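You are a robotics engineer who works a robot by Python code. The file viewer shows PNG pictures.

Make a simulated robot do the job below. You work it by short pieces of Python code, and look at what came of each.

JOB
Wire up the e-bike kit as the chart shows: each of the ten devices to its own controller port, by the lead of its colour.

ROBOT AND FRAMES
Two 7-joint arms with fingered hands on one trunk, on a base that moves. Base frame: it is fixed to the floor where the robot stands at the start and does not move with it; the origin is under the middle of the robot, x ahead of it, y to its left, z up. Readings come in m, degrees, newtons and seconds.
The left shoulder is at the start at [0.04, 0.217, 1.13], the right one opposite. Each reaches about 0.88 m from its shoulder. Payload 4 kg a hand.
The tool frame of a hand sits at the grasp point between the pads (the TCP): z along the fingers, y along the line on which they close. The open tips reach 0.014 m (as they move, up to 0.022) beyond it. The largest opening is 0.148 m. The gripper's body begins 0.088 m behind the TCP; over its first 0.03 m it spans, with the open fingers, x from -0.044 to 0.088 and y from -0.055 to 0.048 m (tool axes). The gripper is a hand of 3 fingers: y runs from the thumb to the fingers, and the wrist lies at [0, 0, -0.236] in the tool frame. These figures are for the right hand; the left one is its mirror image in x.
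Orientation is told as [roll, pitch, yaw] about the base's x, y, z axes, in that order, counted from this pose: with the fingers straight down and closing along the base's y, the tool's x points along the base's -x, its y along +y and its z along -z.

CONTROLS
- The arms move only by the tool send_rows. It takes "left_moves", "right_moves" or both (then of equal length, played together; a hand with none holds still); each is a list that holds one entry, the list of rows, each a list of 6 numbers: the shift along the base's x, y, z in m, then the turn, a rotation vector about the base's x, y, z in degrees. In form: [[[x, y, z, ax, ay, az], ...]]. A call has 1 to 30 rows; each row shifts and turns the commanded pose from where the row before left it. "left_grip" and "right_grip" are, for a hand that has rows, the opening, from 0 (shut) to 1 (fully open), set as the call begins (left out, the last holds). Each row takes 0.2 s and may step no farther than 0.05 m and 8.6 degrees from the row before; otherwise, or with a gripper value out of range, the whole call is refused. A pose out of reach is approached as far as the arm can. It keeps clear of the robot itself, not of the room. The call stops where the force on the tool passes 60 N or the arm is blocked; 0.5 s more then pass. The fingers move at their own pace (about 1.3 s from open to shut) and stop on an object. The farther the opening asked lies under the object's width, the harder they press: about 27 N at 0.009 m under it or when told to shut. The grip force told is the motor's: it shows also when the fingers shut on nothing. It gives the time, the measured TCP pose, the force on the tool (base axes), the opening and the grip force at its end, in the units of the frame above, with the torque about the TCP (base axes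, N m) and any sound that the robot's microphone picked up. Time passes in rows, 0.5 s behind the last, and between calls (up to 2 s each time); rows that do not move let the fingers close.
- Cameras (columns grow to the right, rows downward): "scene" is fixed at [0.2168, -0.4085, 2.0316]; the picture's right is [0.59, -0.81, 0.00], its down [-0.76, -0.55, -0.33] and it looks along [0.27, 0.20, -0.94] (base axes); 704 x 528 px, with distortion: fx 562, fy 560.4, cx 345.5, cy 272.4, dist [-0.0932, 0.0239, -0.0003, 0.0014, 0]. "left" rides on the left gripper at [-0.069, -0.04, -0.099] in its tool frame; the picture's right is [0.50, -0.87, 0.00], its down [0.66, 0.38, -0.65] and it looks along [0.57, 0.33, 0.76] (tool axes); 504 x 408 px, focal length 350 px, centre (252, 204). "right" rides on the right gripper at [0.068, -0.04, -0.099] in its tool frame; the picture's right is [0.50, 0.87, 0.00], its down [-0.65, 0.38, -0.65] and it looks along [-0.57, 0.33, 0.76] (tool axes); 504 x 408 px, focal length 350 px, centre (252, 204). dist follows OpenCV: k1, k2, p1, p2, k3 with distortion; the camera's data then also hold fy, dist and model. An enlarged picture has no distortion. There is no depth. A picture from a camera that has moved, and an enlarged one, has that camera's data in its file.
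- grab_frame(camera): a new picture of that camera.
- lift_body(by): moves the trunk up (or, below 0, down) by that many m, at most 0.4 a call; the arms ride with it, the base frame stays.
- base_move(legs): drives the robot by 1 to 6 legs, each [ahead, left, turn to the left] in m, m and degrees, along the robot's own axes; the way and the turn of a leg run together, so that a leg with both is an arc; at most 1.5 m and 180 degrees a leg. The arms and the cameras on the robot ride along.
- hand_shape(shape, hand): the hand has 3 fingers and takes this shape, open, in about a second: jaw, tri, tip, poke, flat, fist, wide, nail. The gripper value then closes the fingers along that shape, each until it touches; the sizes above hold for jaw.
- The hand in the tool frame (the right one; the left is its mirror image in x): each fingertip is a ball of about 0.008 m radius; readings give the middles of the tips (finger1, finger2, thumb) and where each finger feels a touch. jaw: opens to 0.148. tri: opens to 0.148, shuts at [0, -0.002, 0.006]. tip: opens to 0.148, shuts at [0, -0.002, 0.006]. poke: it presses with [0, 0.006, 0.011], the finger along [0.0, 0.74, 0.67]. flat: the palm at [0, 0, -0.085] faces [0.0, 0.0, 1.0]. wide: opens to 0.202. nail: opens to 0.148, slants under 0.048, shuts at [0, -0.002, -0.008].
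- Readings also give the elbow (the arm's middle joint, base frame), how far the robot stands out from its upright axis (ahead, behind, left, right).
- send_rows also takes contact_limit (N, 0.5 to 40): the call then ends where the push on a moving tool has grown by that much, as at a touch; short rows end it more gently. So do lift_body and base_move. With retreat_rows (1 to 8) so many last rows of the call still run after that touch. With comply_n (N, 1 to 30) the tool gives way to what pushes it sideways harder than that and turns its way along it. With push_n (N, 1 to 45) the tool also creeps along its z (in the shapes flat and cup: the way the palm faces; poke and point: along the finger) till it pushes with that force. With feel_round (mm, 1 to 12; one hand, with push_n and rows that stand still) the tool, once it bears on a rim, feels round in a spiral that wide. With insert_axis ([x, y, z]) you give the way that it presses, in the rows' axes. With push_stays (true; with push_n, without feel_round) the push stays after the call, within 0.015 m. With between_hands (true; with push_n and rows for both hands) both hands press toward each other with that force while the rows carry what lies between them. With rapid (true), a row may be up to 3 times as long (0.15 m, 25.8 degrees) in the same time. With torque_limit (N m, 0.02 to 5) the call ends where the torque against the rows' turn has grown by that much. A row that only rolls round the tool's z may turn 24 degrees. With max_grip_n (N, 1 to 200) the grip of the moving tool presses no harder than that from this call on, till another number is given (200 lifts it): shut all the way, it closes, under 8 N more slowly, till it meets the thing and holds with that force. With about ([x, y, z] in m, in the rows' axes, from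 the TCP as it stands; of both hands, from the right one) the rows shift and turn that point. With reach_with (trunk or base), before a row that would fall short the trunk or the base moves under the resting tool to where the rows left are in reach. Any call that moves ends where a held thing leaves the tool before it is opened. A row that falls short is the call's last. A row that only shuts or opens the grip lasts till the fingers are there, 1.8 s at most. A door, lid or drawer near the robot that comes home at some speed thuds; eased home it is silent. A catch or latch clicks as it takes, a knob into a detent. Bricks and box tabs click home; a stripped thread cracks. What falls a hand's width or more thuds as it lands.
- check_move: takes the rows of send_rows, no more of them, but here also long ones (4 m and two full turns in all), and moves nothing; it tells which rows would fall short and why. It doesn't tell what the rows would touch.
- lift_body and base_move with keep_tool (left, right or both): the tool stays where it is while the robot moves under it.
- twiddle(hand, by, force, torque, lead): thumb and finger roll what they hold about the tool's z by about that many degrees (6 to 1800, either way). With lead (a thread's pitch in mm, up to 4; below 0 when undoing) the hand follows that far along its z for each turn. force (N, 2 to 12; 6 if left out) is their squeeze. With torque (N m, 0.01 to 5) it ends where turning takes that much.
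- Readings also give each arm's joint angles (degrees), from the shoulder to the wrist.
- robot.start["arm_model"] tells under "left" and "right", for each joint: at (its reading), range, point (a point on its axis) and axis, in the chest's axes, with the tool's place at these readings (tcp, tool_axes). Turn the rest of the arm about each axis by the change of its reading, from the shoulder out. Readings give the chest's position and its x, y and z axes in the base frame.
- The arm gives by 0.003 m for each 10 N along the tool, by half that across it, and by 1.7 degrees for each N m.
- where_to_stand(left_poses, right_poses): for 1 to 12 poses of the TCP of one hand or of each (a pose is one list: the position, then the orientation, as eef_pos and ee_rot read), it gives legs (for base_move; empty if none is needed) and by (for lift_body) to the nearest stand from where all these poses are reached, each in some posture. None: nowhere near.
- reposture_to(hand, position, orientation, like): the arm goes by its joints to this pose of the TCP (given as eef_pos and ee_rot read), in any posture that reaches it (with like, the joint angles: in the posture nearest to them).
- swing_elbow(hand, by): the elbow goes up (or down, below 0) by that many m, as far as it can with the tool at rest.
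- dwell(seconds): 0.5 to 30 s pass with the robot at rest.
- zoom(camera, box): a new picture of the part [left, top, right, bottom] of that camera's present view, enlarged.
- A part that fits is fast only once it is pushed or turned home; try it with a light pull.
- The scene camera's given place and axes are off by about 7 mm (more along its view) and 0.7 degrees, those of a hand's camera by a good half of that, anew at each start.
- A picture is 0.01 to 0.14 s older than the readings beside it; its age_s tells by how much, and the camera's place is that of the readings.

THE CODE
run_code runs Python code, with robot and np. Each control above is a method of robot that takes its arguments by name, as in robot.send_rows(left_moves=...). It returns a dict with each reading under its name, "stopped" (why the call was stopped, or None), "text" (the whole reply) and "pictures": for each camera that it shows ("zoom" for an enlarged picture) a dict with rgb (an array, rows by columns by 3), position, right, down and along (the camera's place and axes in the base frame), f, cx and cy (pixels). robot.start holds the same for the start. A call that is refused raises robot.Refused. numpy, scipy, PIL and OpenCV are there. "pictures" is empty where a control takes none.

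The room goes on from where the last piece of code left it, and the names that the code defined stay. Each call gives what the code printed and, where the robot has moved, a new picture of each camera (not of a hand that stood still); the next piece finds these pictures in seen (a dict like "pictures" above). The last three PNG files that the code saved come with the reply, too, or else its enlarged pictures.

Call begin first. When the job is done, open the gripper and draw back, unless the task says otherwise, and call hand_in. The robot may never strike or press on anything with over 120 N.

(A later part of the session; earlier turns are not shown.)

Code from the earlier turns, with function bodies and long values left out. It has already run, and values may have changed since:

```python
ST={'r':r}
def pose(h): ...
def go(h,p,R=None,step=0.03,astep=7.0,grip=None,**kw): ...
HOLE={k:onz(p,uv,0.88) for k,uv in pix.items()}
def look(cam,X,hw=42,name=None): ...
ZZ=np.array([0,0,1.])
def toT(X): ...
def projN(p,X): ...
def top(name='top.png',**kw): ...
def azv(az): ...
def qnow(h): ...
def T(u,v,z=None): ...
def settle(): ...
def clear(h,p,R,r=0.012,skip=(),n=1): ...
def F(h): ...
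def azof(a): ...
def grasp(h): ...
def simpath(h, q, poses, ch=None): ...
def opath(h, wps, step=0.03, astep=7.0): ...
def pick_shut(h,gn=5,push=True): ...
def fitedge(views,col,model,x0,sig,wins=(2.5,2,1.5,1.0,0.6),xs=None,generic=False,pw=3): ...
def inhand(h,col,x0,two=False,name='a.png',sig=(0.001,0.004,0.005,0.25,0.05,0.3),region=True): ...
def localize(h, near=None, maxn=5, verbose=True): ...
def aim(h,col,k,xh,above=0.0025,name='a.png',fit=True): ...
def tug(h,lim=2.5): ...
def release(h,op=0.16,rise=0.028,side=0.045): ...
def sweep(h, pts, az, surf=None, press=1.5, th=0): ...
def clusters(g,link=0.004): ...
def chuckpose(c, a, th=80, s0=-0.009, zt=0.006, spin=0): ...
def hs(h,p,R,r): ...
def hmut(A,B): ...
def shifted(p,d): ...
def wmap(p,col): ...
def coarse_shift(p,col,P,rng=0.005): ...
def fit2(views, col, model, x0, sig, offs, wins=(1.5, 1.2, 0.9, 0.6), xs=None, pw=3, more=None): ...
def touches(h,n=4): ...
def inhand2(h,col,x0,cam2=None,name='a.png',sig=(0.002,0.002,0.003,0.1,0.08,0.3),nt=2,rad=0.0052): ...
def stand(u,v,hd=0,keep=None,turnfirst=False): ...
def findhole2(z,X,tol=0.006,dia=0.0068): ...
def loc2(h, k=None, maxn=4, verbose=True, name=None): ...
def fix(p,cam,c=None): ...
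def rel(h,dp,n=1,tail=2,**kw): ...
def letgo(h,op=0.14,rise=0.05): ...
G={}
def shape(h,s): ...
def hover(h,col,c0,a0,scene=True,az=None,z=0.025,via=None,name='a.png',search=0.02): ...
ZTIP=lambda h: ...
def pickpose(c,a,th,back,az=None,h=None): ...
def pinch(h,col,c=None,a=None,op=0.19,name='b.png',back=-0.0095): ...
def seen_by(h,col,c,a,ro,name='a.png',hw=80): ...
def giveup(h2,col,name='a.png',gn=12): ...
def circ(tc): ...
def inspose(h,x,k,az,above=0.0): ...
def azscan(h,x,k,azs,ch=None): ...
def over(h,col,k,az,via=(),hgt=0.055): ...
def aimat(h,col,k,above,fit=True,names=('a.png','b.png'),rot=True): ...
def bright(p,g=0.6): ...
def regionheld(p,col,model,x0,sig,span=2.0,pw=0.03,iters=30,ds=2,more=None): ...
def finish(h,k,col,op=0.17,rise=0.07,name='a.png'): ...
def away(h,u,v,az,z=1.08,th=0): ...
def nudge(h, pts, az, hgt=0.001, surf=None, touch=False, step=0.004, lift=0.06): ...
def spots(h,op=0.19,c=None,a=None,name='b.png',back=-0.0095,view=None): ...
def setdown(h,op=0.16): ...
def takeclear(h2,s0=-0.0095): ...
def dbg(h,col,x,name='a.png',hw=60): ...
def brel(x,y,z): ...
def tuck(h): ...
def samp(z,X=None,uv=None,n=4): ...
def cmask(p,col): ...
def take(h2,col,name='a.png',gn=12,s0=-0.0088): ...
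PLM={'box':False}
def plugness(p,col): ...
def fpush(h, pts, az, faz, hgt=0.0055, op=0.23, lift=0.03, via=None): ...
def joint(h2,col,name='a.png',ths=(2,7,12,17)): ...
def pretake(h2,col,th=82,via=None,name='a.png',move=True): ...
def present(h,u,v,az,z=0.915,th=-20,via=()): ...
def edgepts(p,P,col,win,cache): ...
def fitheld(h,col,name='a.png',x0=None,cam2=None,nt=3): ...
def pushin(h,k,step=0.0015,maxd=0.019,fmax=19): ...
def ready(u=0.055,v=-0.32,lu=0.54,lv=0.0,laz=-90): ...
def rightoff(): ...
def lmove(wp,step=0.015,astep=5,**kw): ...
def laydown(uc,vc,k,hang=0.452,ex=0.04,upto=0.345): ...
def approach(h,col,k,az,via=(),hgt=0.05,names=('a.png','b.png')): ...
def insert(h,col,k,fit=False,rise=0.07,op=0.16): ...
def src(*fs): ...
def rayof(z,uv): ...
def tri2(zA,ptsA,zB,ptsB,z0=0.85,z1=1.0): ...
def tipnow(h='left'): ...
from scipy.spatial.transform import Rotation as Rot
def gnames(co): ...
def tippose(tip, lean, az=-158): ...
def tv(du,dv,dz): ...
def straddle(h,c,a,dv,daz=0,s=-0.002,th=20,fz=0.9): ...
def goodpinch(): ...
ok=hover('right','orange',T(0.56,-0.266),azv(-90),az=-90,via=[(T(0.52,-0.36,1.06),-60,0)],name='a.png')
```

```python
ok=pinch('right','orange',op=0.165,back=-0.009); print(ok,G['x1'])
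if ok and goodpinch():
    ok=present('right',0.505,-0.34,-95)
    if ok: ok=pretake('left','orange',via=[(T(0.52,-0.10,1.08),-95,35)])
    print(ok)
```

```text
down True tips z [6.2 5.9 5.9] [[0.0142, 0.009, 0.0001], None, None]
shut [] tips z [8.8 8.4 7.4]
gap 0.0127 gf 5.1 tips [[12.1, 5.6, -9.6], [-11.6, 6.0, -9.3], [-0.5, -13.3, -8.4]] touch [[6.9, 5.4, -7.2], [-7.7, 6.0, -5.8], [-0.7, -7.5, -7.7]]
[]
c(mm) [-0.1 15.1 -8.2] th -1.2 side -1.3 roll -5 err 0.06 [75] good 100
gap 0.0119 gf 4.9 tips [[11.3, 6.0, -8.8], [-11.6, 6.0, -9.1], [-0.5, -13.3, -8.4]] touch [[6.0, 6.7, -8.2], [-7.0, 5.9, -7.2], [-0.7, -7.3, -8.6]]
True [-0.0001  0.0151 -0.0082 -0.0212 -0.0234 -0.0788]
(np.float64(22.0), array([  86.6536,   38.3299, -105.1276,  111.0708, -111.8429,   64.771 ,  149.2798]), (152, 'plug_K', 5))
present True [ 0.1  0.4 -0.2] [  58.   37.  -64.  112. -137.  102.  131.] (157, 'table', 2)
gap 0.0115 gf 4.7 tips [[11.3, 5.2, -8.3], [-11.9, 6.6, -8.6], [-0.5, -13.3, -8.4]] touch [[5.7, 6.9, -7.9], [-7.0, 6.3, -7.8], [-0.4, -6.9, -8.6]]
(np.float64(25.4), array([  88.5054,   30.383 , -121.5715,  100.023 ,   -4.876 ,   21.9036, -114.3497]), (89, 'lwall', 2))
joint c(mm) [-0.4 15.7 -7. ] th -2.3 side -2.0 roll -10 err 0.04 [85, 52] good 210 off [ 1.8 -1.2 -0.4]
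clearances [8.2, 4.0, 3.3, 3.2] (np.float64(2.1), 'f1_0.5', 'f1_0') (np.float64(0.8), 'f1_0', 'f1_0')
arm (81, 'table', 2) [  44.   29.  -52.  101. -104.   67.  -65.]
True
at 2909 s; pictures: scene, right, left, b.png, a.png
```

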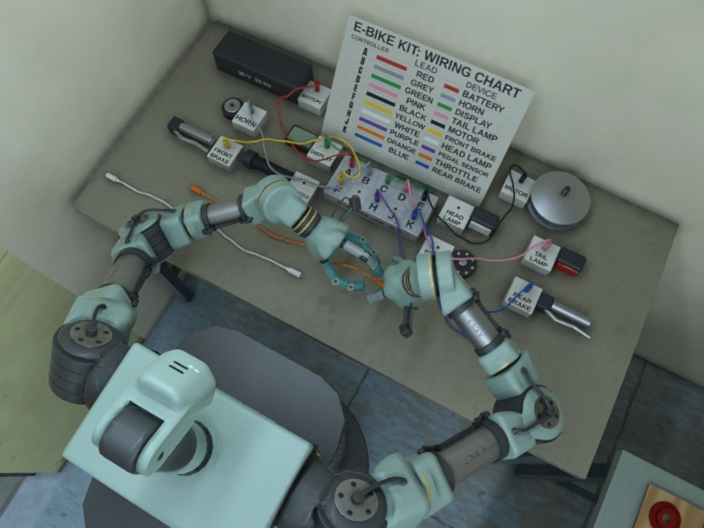

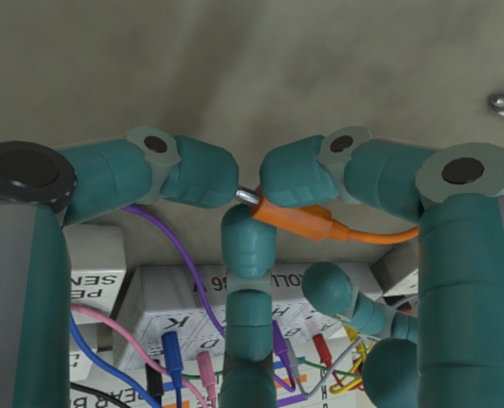

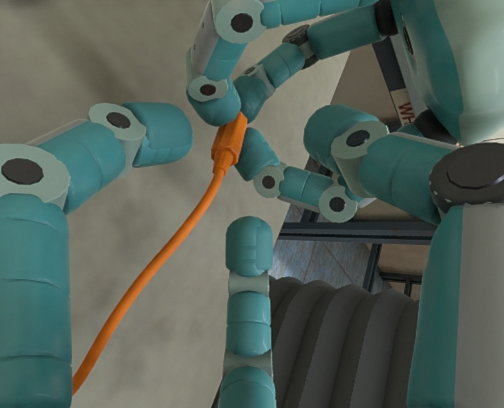

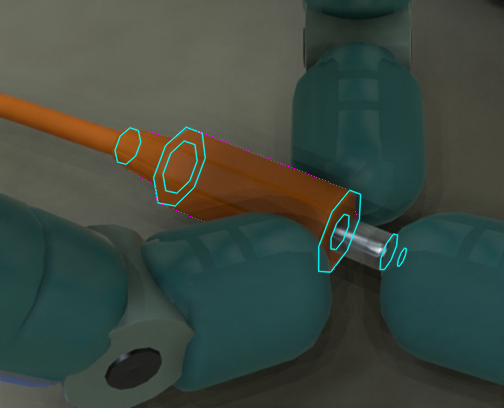

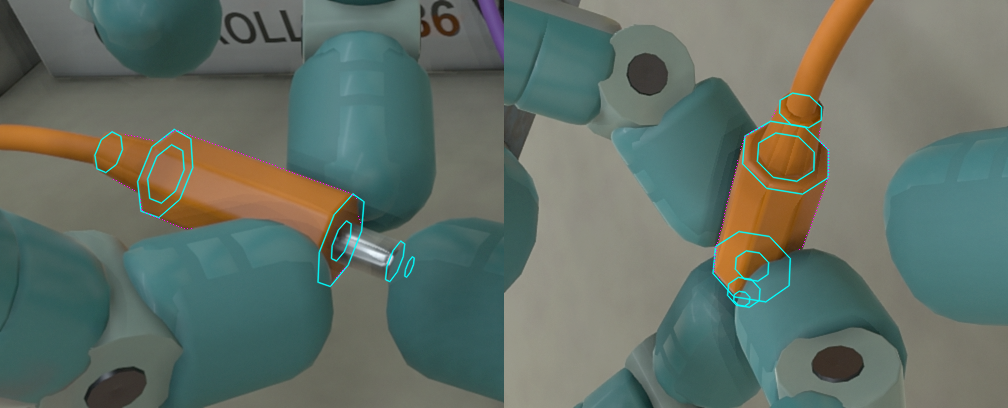

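```python
def lsafe(wp,step=0.015,astep=5,**kw):
    sm=simpath('left',qnow('left'),opath('left',wp,step=step,astep=astep))
    if sm[0]<3 or sm[2][0]<45: print('NOT SAFE',sm); return False
    return lmove(wp,step=step,astep=astep,**kw)
ok=take('left','orange',s0=-0.0095); print(ok)
if ok: ok=rightoff()
if ok:
    ok=lsafe([(T(0.505,-0.28,1.02),-92,45),(T(0.51,-0.16,1.17),-80,5),(T(0.52,0.01,1.28),-55,0)])
    if ok: ok=lsafe([(T(0.53,0.115,1.31),-45,0),(T(0.53,0.13,1.345),-45,0),(T(0.53,0.13,1.385),-45,0)],step=0.006)
    grasp('left')
```

```text
gap 0.0074 gf 3.6 tips [[-10.7, 5.8, 5.1], [12.1, 6.5, 5.9], [0.8, -11.5, 4.5]] touch [[-6.0, 3.8, 5.9], [6.0, 4.6, 4.4], [0.8, -6.4, 6.7]]
[-0.5  0.  -0.9] [ 0.3 -0.6  0.7]
gap 0.0089 gf 9.4 tips [[-10.8, 6.2, 5.2], [11.0, 7.7, 4.7], [0.8, -11.5, 4.5]] touch [[-4.2, 4.1, 5.1], [6.7, 4.1, 4.8], [0.9, -5.0, 6.2]]
c(mm) [ 0.1  0.8 15.1] th 83.3 side 0.4 roll -10 tip [ 0.3 -2.  38.4] err 0.06 [74] good 74 grip at -9.5
True
tuck True [ 0.3059 -0.7509  1.3315] (396, 'table', 0)
lmove True sim 23.8 (88, 'table', 2) | F [-0.4  0.1 -0.6] [ 128.   42.  -95.   88. -118.  142.  -61.] (164, 'lwall', 2)
lmove True sim 12.1 (151, 'lwall', 2) | F [-0.1  0.1 -0.5] [ 148.   36. -128.   56. -120.  155.  -99.] (191, 'lwall', 2)
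gap 0.0087 gf 12.2 tips [[-10.0, 5.7, 5.5], [10.7, 5.7, 5.3], [0.0, -10.7, 6.6]] touch [[-4.8, 3.2, 5.5], [5.3, 4.0, 4.8], [0.2, -5.1, 6.0]]
at 2948 s; pictures: scene, right, left, a.png
```

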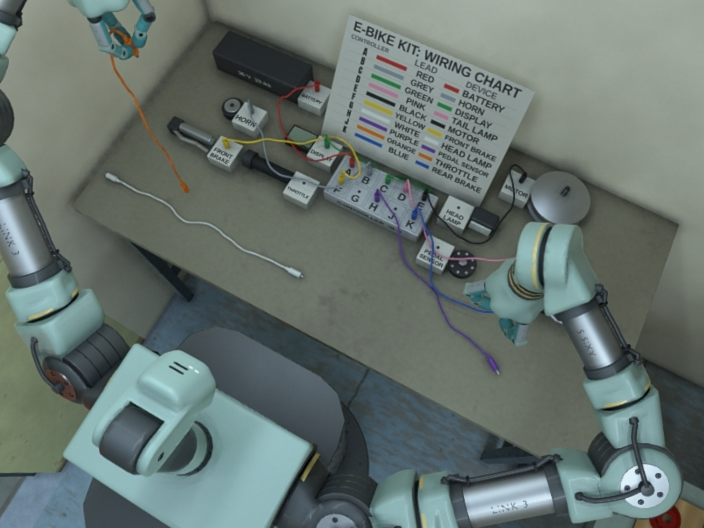

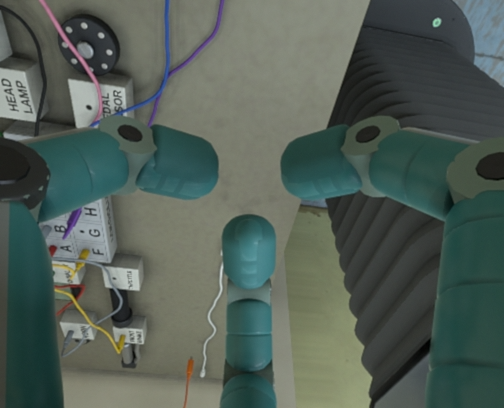

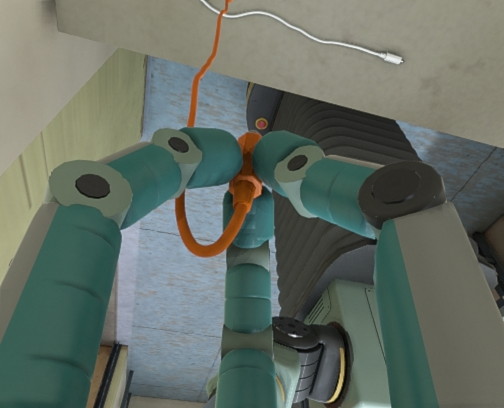

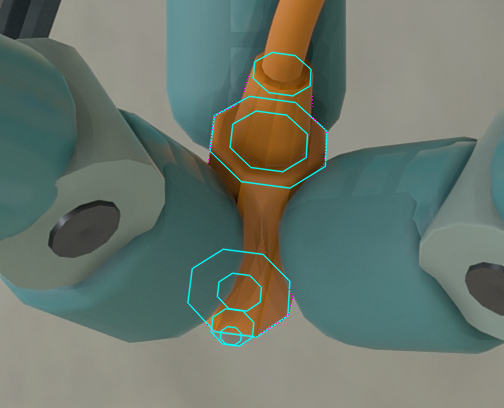

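```python
ok=lsafe([(T(0.50,-0.22,1.385),20,0)],step=0.01,astep=4)
if ok:
    stand(0.07,-0.27,-25,keep='left'); print(toT(pose('right')[0]))
    ok=lsafe([(T(0.47,-0.38,1.385),55,0)],step=0.008,astep=4)
if ok:
    stand(0.07,-0.27,-33,keep='left')
    azscan('left',G['xh'],'throttle',range(30,106,15))
    ok=laydown(0.445,-0.445,'throttle'); print(ok)
top('top.png')
```

```text
lmove True sim 12.2 (199, 'lwall', 2) | F [-0.3  0.3 -0.4] [ 137.    8.  -95.   61. -108.  147.   20.] (370, 'lwall', 2)
base [  0.07   -0.271 -24.7  ]
[ 0.3388 -0.7106  1.1782]
lmove True sim 14.8 (341, 'lwall', 2) | F [-0.  -0.2 -0.6] [ 138.   17.  -92.   75. -105.  145.   88.] (406, 'table', 0)
base [  0.072  -0.267 -33.3  ]
30 [(22.6, 'thr_g', 'th_0')] [(np.float64(0.6), [104.0, 81.0, -123.0, 98.0, -109.0, 87.0, 53.0], (166, 'plug_F'))]
45 [(19.0, 'thr_g', 'th_0')] [(np.float64(0.6), [101.0, 83.0, -119.0, 99.0, -109.0, 86.0, 67.0], (169, 'plug_F'))]
60 [(16.5, 'thr_g', 'th_0')] [(np.float64(0.6), [102.0, 84.0, -120.0, 100.0, -109.0, 84.0, 83.0], (171, 'plug_F'))]
75 [(15.3, 'thr_g', 'th_0')] [(np.float64(0.7), [104.0, 85.0, -122.0, 102.0, -110.0, 82.0, 100.0], (173, 'plug_F'))]
90 [(15.0, 'thr_g', 'th_0')] [(np.float64(0.7), [100.0, 86.0, -117.0, 104.0, -112.0, 81.0, 116.0], (175, 'plug_F'))]
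105 [(15.4, 'thr_g', 'th_0')] [(np.float64(0.7), [102.0, 87.0, -119.0, 106.0, -114.0, 80.0, 133.0], (176, 'plug_F'))]
distance 0.444 heading 62
lmove True sim 21.5 (396, 'table', 0) | F [ 0.4  0.1 -0.1] [ 133.   14.  -88.   78. -105.  141.  104.] (396, 'table', 0)
lmove True sim 23.1 (241, 'lwall', 2) | F [ 0.3  0.3 -0.5] [ 115.   75.  -99.  114. -116.  122.   86.] (239, 'lwall', 2)
True
at 2992 s; pictures: scene, right, left, top.png
```

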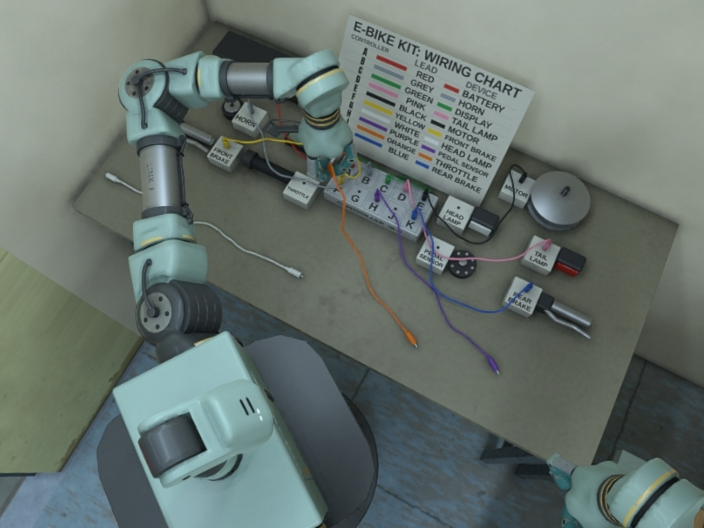

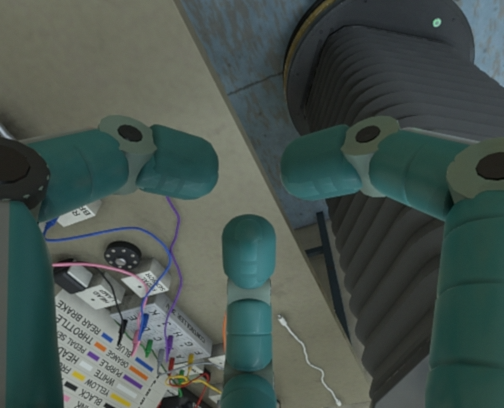

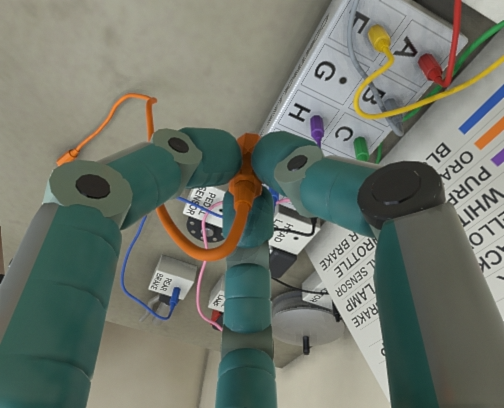

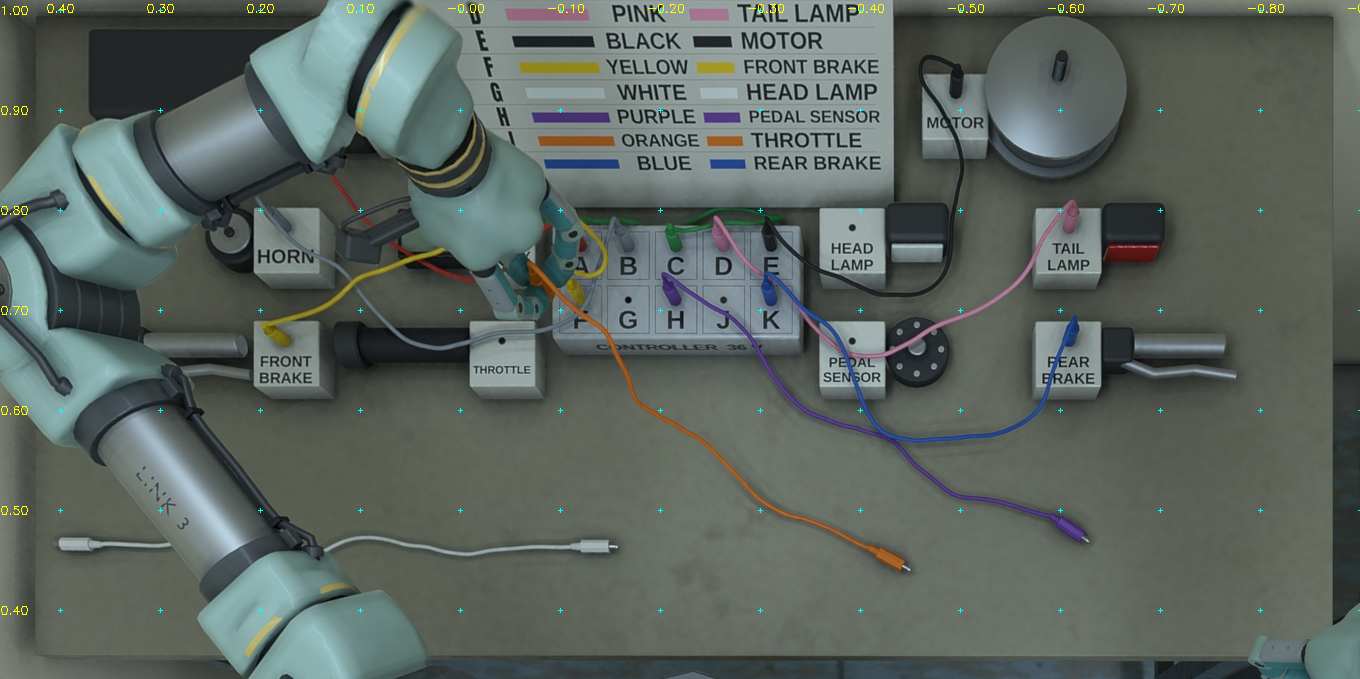

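```python
ok=over('left','orange','throttle',55,hgt=0.05); print(ok)
zl=look('left',HOLE['throttle']+ZZ*0.005,110,'b.png'); zs=look('scene',HOLE['throttle'],40,'a.png')
for dz in (0,0.01,0.02,0.03): print(dz,projN(zs,(HOLE['throttle']+ZZ*dz)[None])[0], projN(zl,(HOLE['throttle']+ZZ*dz)[None])[0])
```

```text
(np.float64(24.3), array([ 112.599 ,   85.1079, -119.3604,  101.9091, -112.951 ,   98.2202,   73.5661]), (191, 'lwall', 2))
arm (190, 'lwall', 2) [ 100.   86. -104.  103. -115.  100.   73.]
True
0 [[353.2942 264.123 ]] [[253.9935 177.356 ]]
0.01 [[350.3435 246.001 ]] [[250.5077 196.7497]]
0.02 [[347.3489 227.6098]] [[246.7362 217.7335]]
0.03 [[344.3095 208.9432]] [[242.6423 240.5111]]
at 2996 s; pictures: scene, left, b.png, a.png
```

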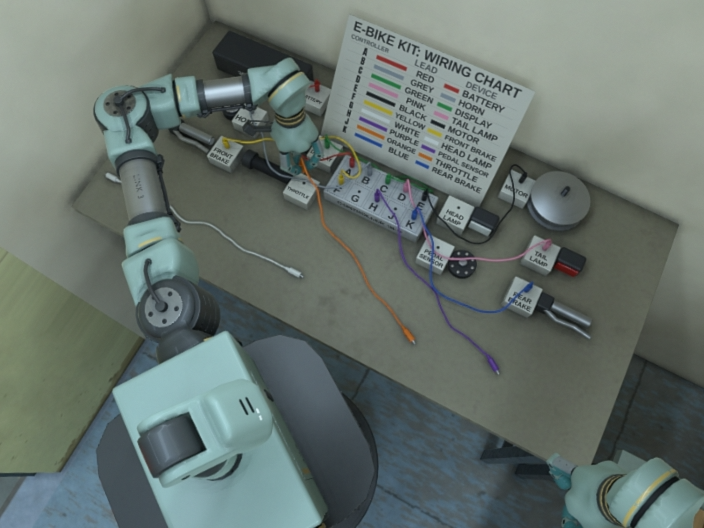

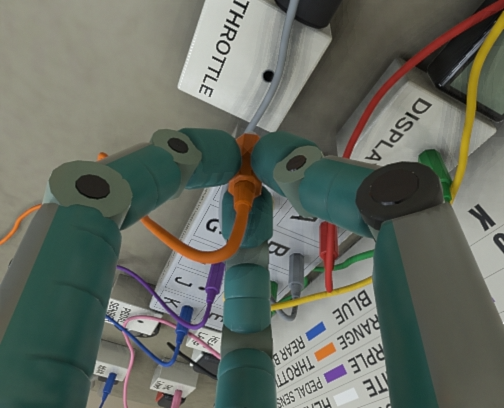

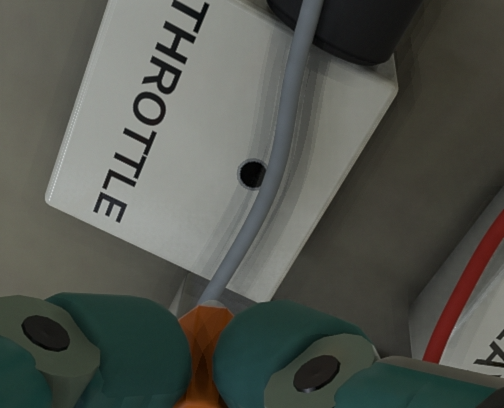

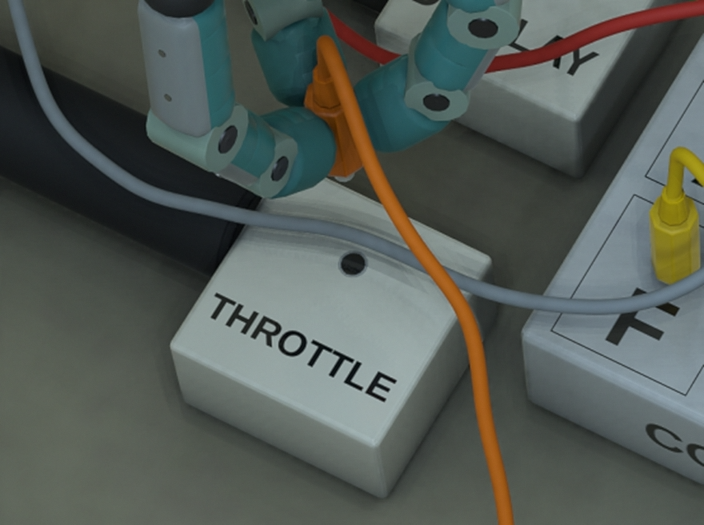

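```python
for X,e in tri2(zl,[(310,10),(297,60),(288,110),(278,160),(265,200),(243,245),(215,290)],zs,[(110,170),(160,197),(220,212),(280,221),(330,229),(370,242),(410,260),(460,283),(510,298),(580,307),(640,301)]): print((toT(X-HOLE['throttle'])*1000).round(1),round(e,1))
```

```text
[-6.3 38.   6.7] 0.2
[-4.4 29.4  8.4] 0.4
[-1.3 20.   8.4] 0.2
[1.7 9.8 8.7] 0.3
[3.4 0.4 8.9] 0.2
[  3.9 -11.8   9.4] 0.2
[  2.5 -23.8  13.2] 0.3
at 2996 s; pictures: none, as the robot has not moved
```

```python
def tipto(k,du,dv,dz,az,lean=(0,0,0),step=0.003,cl=1.5):
    p_,R_=inspose('left',G['xh'],k,az,0.0); Rs=Rot.from_rotvec(np.radians(np.array(lean,float))).as_matrix()
    P=HOLE[k]+tv(du,dv,dz)+Rs@(p_-HOLE[k]); c_=clear('left',P,Rs@R_,0.012,skip=(k,),n=1)
    if c_[0][0]<3: print('too near',c_); return False
    r=go('left',P,Rs@R_,step=step,astep=2,contact_limit=cl); return not r['stopped']
ok=tipto('throttle',-10,10,30,55) and tipto('throttle',-10,10,1.5,55) and tipto('throttle',24,10,1.5,55) and tipto('throttle',36,10,-3,55)
settle(); print(ok,F('left').round(1),(toT(tipnow()[0]-HOLE['throttle'])*1000).round(1))
look('scene',HOLE['throttle'],58,'c.png')
if ok: ok=tipto('throttle',26,10,3,55) and tipto('throttle',0,5,5,55) and tipto('throttle',0,0,30,55)
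settle(); zl=look('left',HOLE['throttle']+ZZ*0.005,130,'b.png'); zs=look('scene',HOLE['throttle'],58,'a.png')
```

```text
go off by [-0.0038  0.0019  0.0003] 0.5407296178270602
True [-0.2  0.5  0.1] [32.5 12.3 -2.5]
at 3013 s; pictures: scene, left, c.png, b.png, a.png
```

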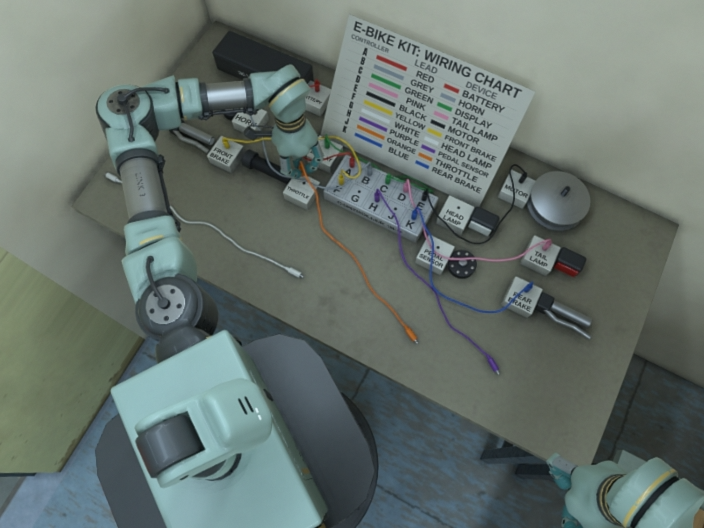

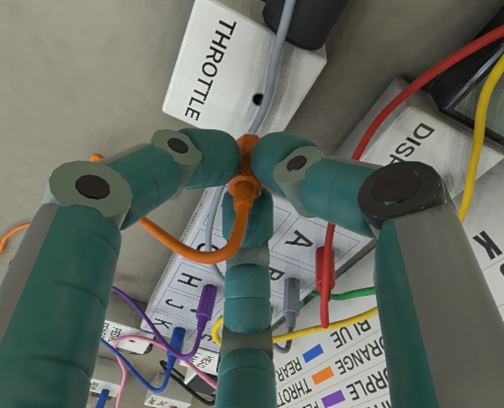

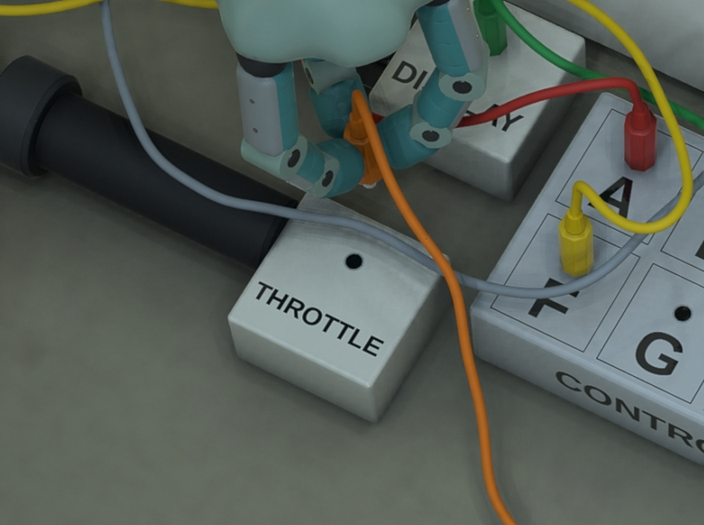

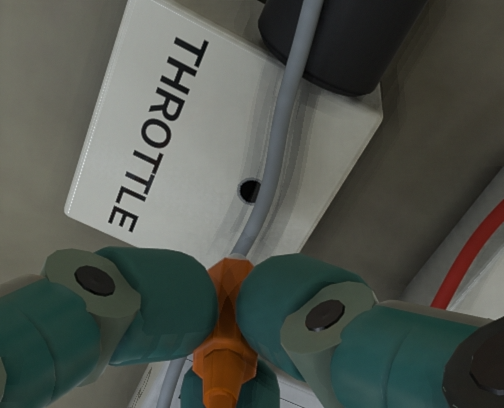

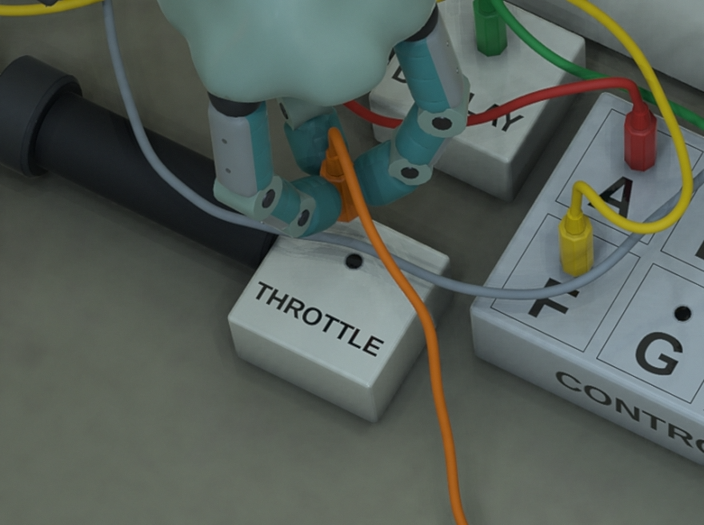

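```python
ok=tipto('throttle',-12,10,30,55) and tipto('throttle',-12,10,0,55) and tipto('throttle',20,10,0,55) and tipto('throttle',34,10,-6,55)
settle(); print(ok,F('left').round(1),(toT(tipnow()[0]-HOLE['throttle'])*1000).round(1))
look('scene',HOLE['throttle'],58,'c.png')
ok=tipto('throttle',34,10,30,55) and tipto('throttle',0,0,32,55)
settle(); zl=look('left',HOLE['throttle']+ZZ*0.005,130,'b.png'); zs=look('scene',HOLE['throttle'],58,'a.png')
```

```text
True [-0.3 -0.4 -0.1] [31.6  8.5 -6.7]
at 3030 s; pictures: scene, left, c.png, b.png, a.png
```

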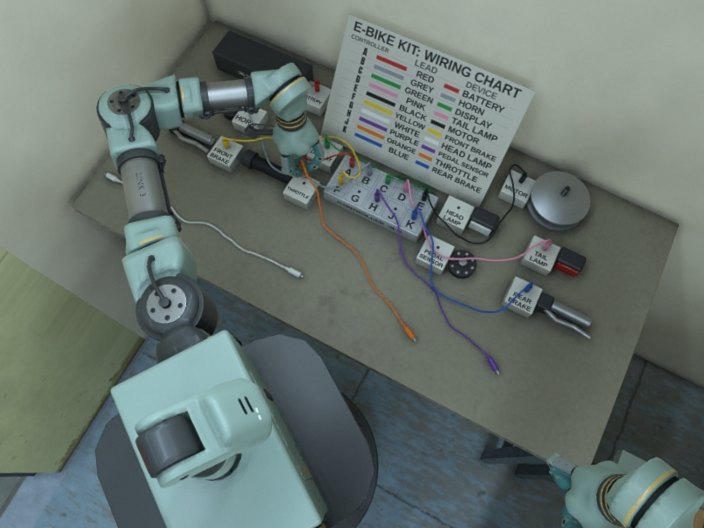

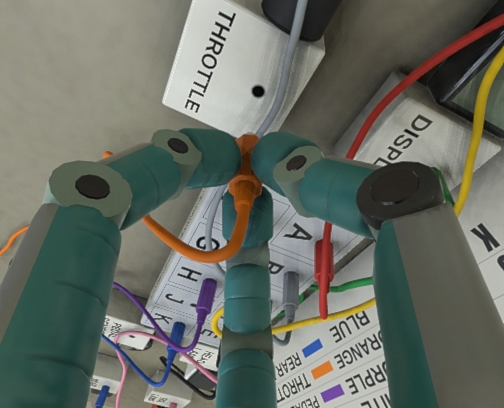

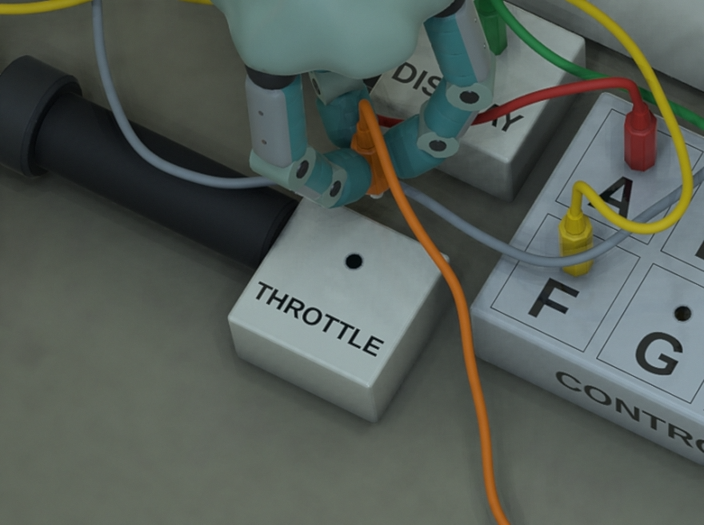

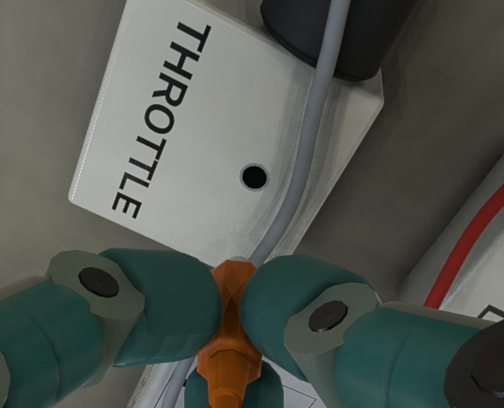

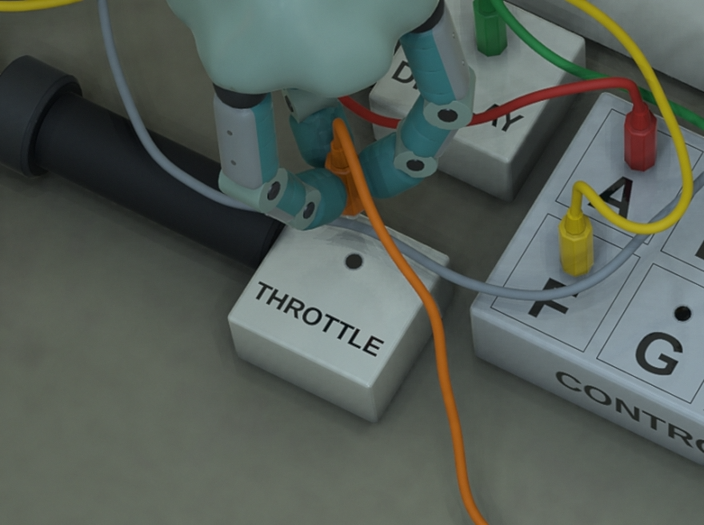

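```python
def refit(h,col,k,hgt=0.02,name='b.png'):
    ok=aimat(h,col,k,hgt,fit=False,names=(None,None))
    PLM['box']=True
    try: G['xh']=fitheld(h,col,name,x0=G['xh'])
    finally: PLM['box']=False
    return ok and ST['good']>40
ok=refit('left','orange','throttle')
if ok: ok=insert('left','orange','throttle',op=0.15)
print(ok)
```

```text
loc [ 0.3 -0.5  0. ] [('throttle', [0.3, -0.5], 6.7, 60)]
tip-hole [ 2.7 -0.7 35.1] lean [0.1 0. ]
c(mm) [ 0.2  1.4 15. ] th 88.0 side 0.7 roll -11 tip [ 0.5  0.6 38.4] err 0.05 [62] good 67 grip at -9.8
loc [ 0.6 -1.5  0.1] [('throttle', [0.6, -1.6], 6.6, 60)]
tip-hole [-1.  -3.2 19.8] lean [-3.  -4.3]
1.5:-0.1(0.3,0.3) 0.0:-0.0(0.0,0.3) -1.5:-0.3(0.4,0.3) -2.2:2.8(-0.1,0.7) -3.7:2.7(0.9,-0.3) -5.0:3.5(0.8,-0.0) -6.0:5.0(0.7,0.0) -7.1:6.4(0.5,0.0) -8.3:7.3(0.3,0.5) -9.1:9.7(0.6,0.1) -10.1:11.5(0.4,0.8) -12.3:9.0(0.9,0.5) SNAP
pull -3.3 N after 4 mm []
let go None [] [-1.2 -0.5  0.4]
True
at 3065 s; pictures: scene, left, b.png, a.png
```

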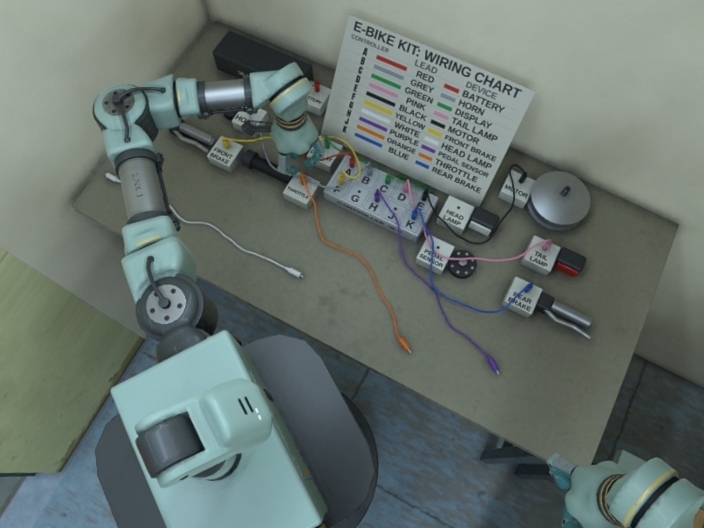

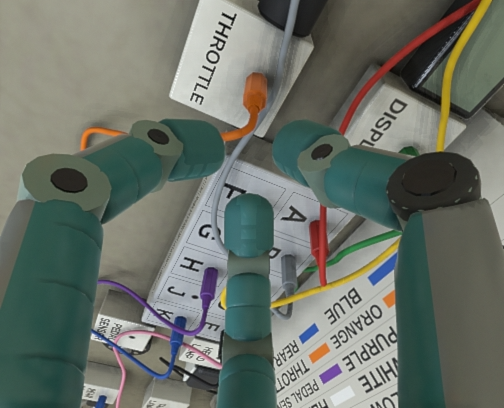

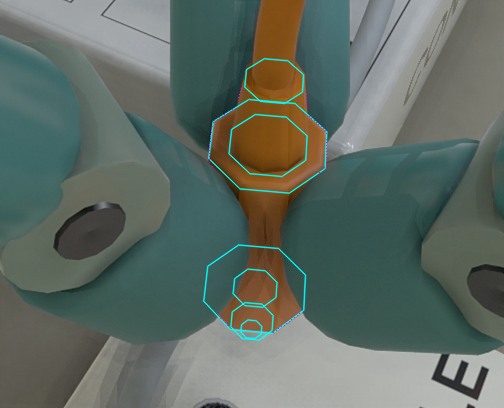

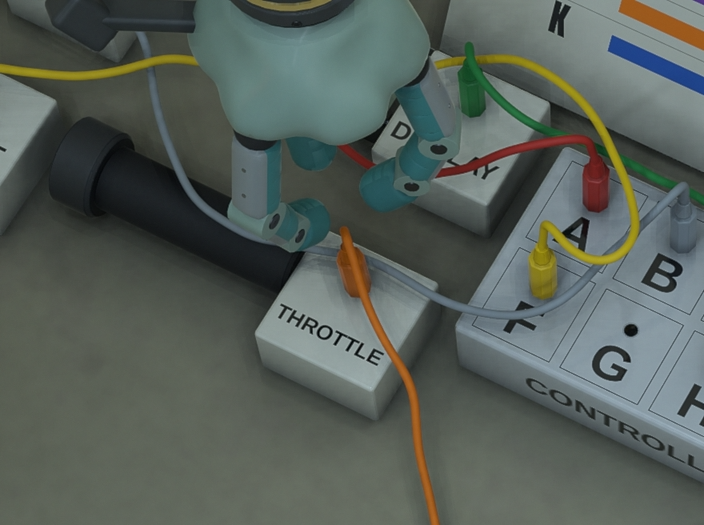

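```python
ok=away('left',0.53,-0.04,30,z=1.11); print(ok)
if ok:
    ok=away('left',0.52,0.0,-80,z=1.12)
    stand(0.05,-0.30,-5,keep='left')
top('top.png')
ok=hover('right','orange',T(0.432,-0.425),azv(-125),az=-120,via=[(T(0.47,-0.52,1.05),-70,0)],name='a.png',search=0.025); print(toT(G['c']),azof(G['a']))
spots('right',0.165,back=-0.009)
```

```text
True
base [ 0.052 -0.303 -5.   ]
orange score 30/30 T [ 0.431  -0.4235] ang -116.0 pitch -0.0 roll -1 err 0.04 [68] moved [-1.2  1.4]
orange score 29/30 T [ 0.4312 -0.4242] ang -115.7 pitch 0.0 roll 2 err 0.04 [137] moved [ 0.2 -0.8]
q [  61.   30.  -78.  121. -157.  125.  154.]
[ 0.4312 -0.4242  0.8571] -115.65855225151809
at 3085 s; pictures: scene, right, left, top.png, a.png, b.png
```

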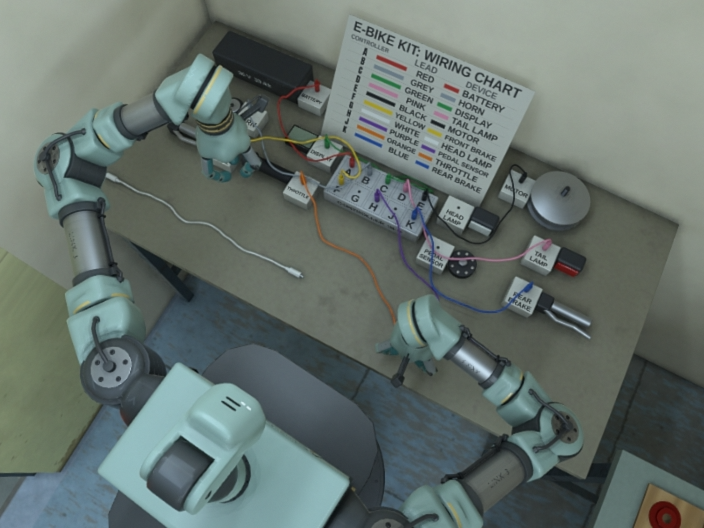

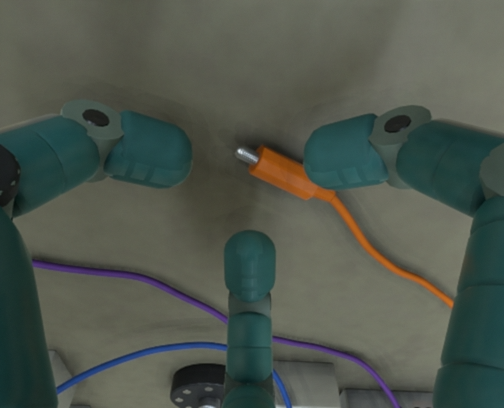

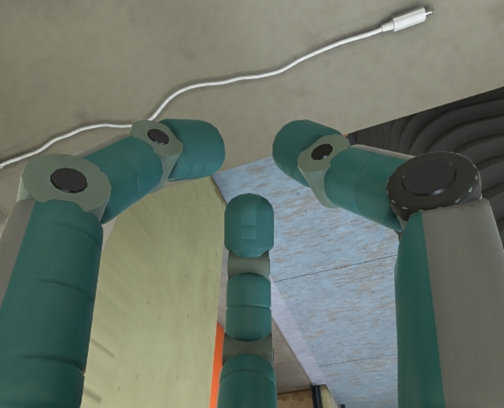

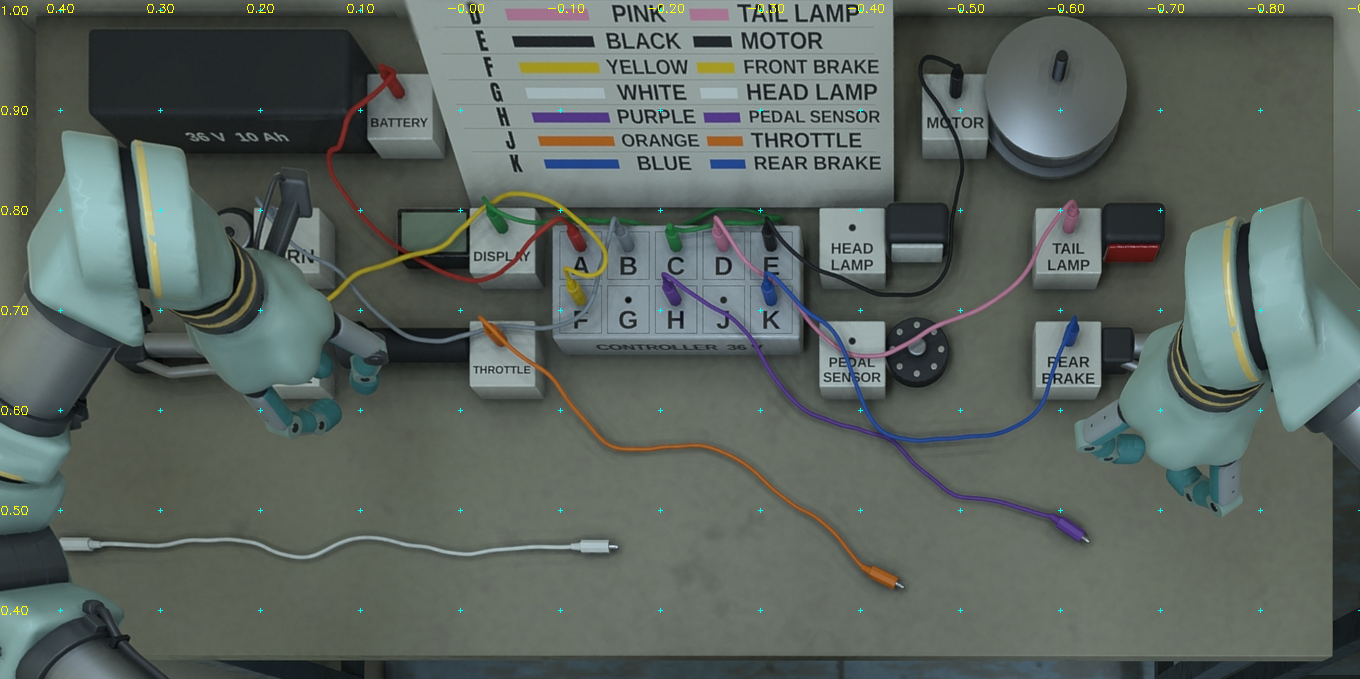

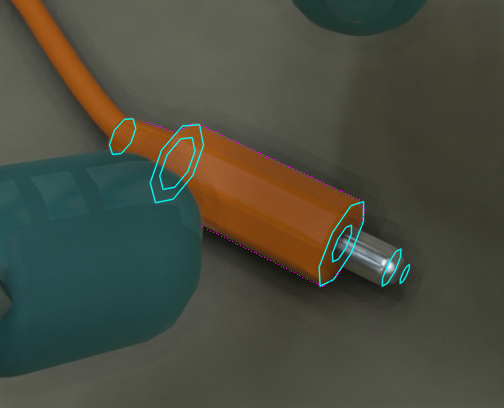

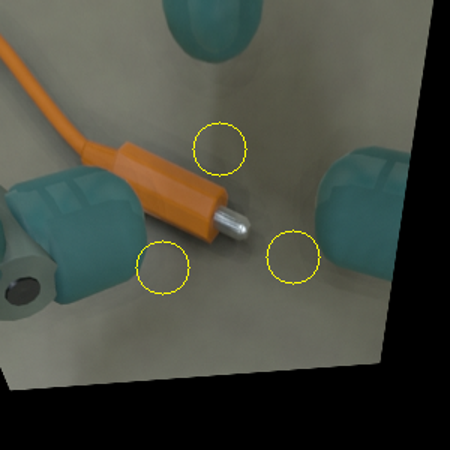

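```python
ok=pinch('right','orange',op=0.165,back=-0.009); print(ok,G['x1'])
if ok and goodpinch():
    ok=present('right',0.46,-0.47,-110)
    if ok: ok=pretake('left','orange',via=[(T(0.53,-0.21,1.09),-105,35)])
    print(ok)
```

```text
down True tips z [7.9 8.5 7.7] [None, None, [0.0, -0.0195, -0.0013]]
shut [] tips z [8.3 7.7 7.9]
gap 0.0126 gf 5.7 tips [[13.3, 6.8, -9.3], [-12.2, 5.8, -8.7], [0.3, -12.7, -9.0]] touch [[6.7, 7.0, -7.8], [-7.9, 6.5, -6.5], [0.1, -7.1, -7.8]]
[]
c(mm) [ 0.2 15.5 -7.4] th 1.2 side 1.0 roll 14 err 0.03 [78] good 108
gap 0.0114 gf 4.7 tips [[12.9, 7.2, -9.0], [-12.1, 6.6, -9.7], [0.1, -12.7, -8.0]] touch [[6.7, 6.7, -8.6], [-5.5, 7.1, -7.4], [0.9, -5.9, -7.7]]
True [ 0.0002  0.0155 -0.0074  0.0212  0.0179  0.2473]
(np.float64(11.1), array([  62.1784,   46.3354,  -72.9084,  121.4579, -133.762 ,   91.2945,  149.0376]), (159, 'table', 2))
present True [ 0.1  0.2 -0.1] [  51.   43.  -58.  123. -143.  105.  140.] (154, 'table', 2)
gap 0.0104 gf 4.9 tips [[12.9, 7.2, -9.0], [-12.0, 7.3, -8.9], [-0.2, -12.1, -8.4]] touch [[7.8, 7.2, -8.5], [-6.3, 7.3, -6.7], [-0.6, -6.8, -7.3]]
(np.float64(20.6), array([  89.1454,   22.4257, -119.6835,   93.5421,  -19.2442,   33.9398, -108.109 ]), (131, 'plug_H', 5))
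joint c(mm) [-0.2 16.1 -6.1] th -2.2 side 0.8 roll 19 err 0.05 [82, 57] good 215 off [ 0.9 -0.2 -0.9]
clearances [9.1, 5.0, 4.6, 4.5] (np.float64(2.9), 'f2_0.5', 'f2_0') (np.float64(1.6), 'f2_0', 'f2_0')
arm (47, 'table', 2) [  40.   14.  -41.   95. -120.   95.  -81.]
True
at 3108 s; pictures: scene, right, left, b.png, a.png
```

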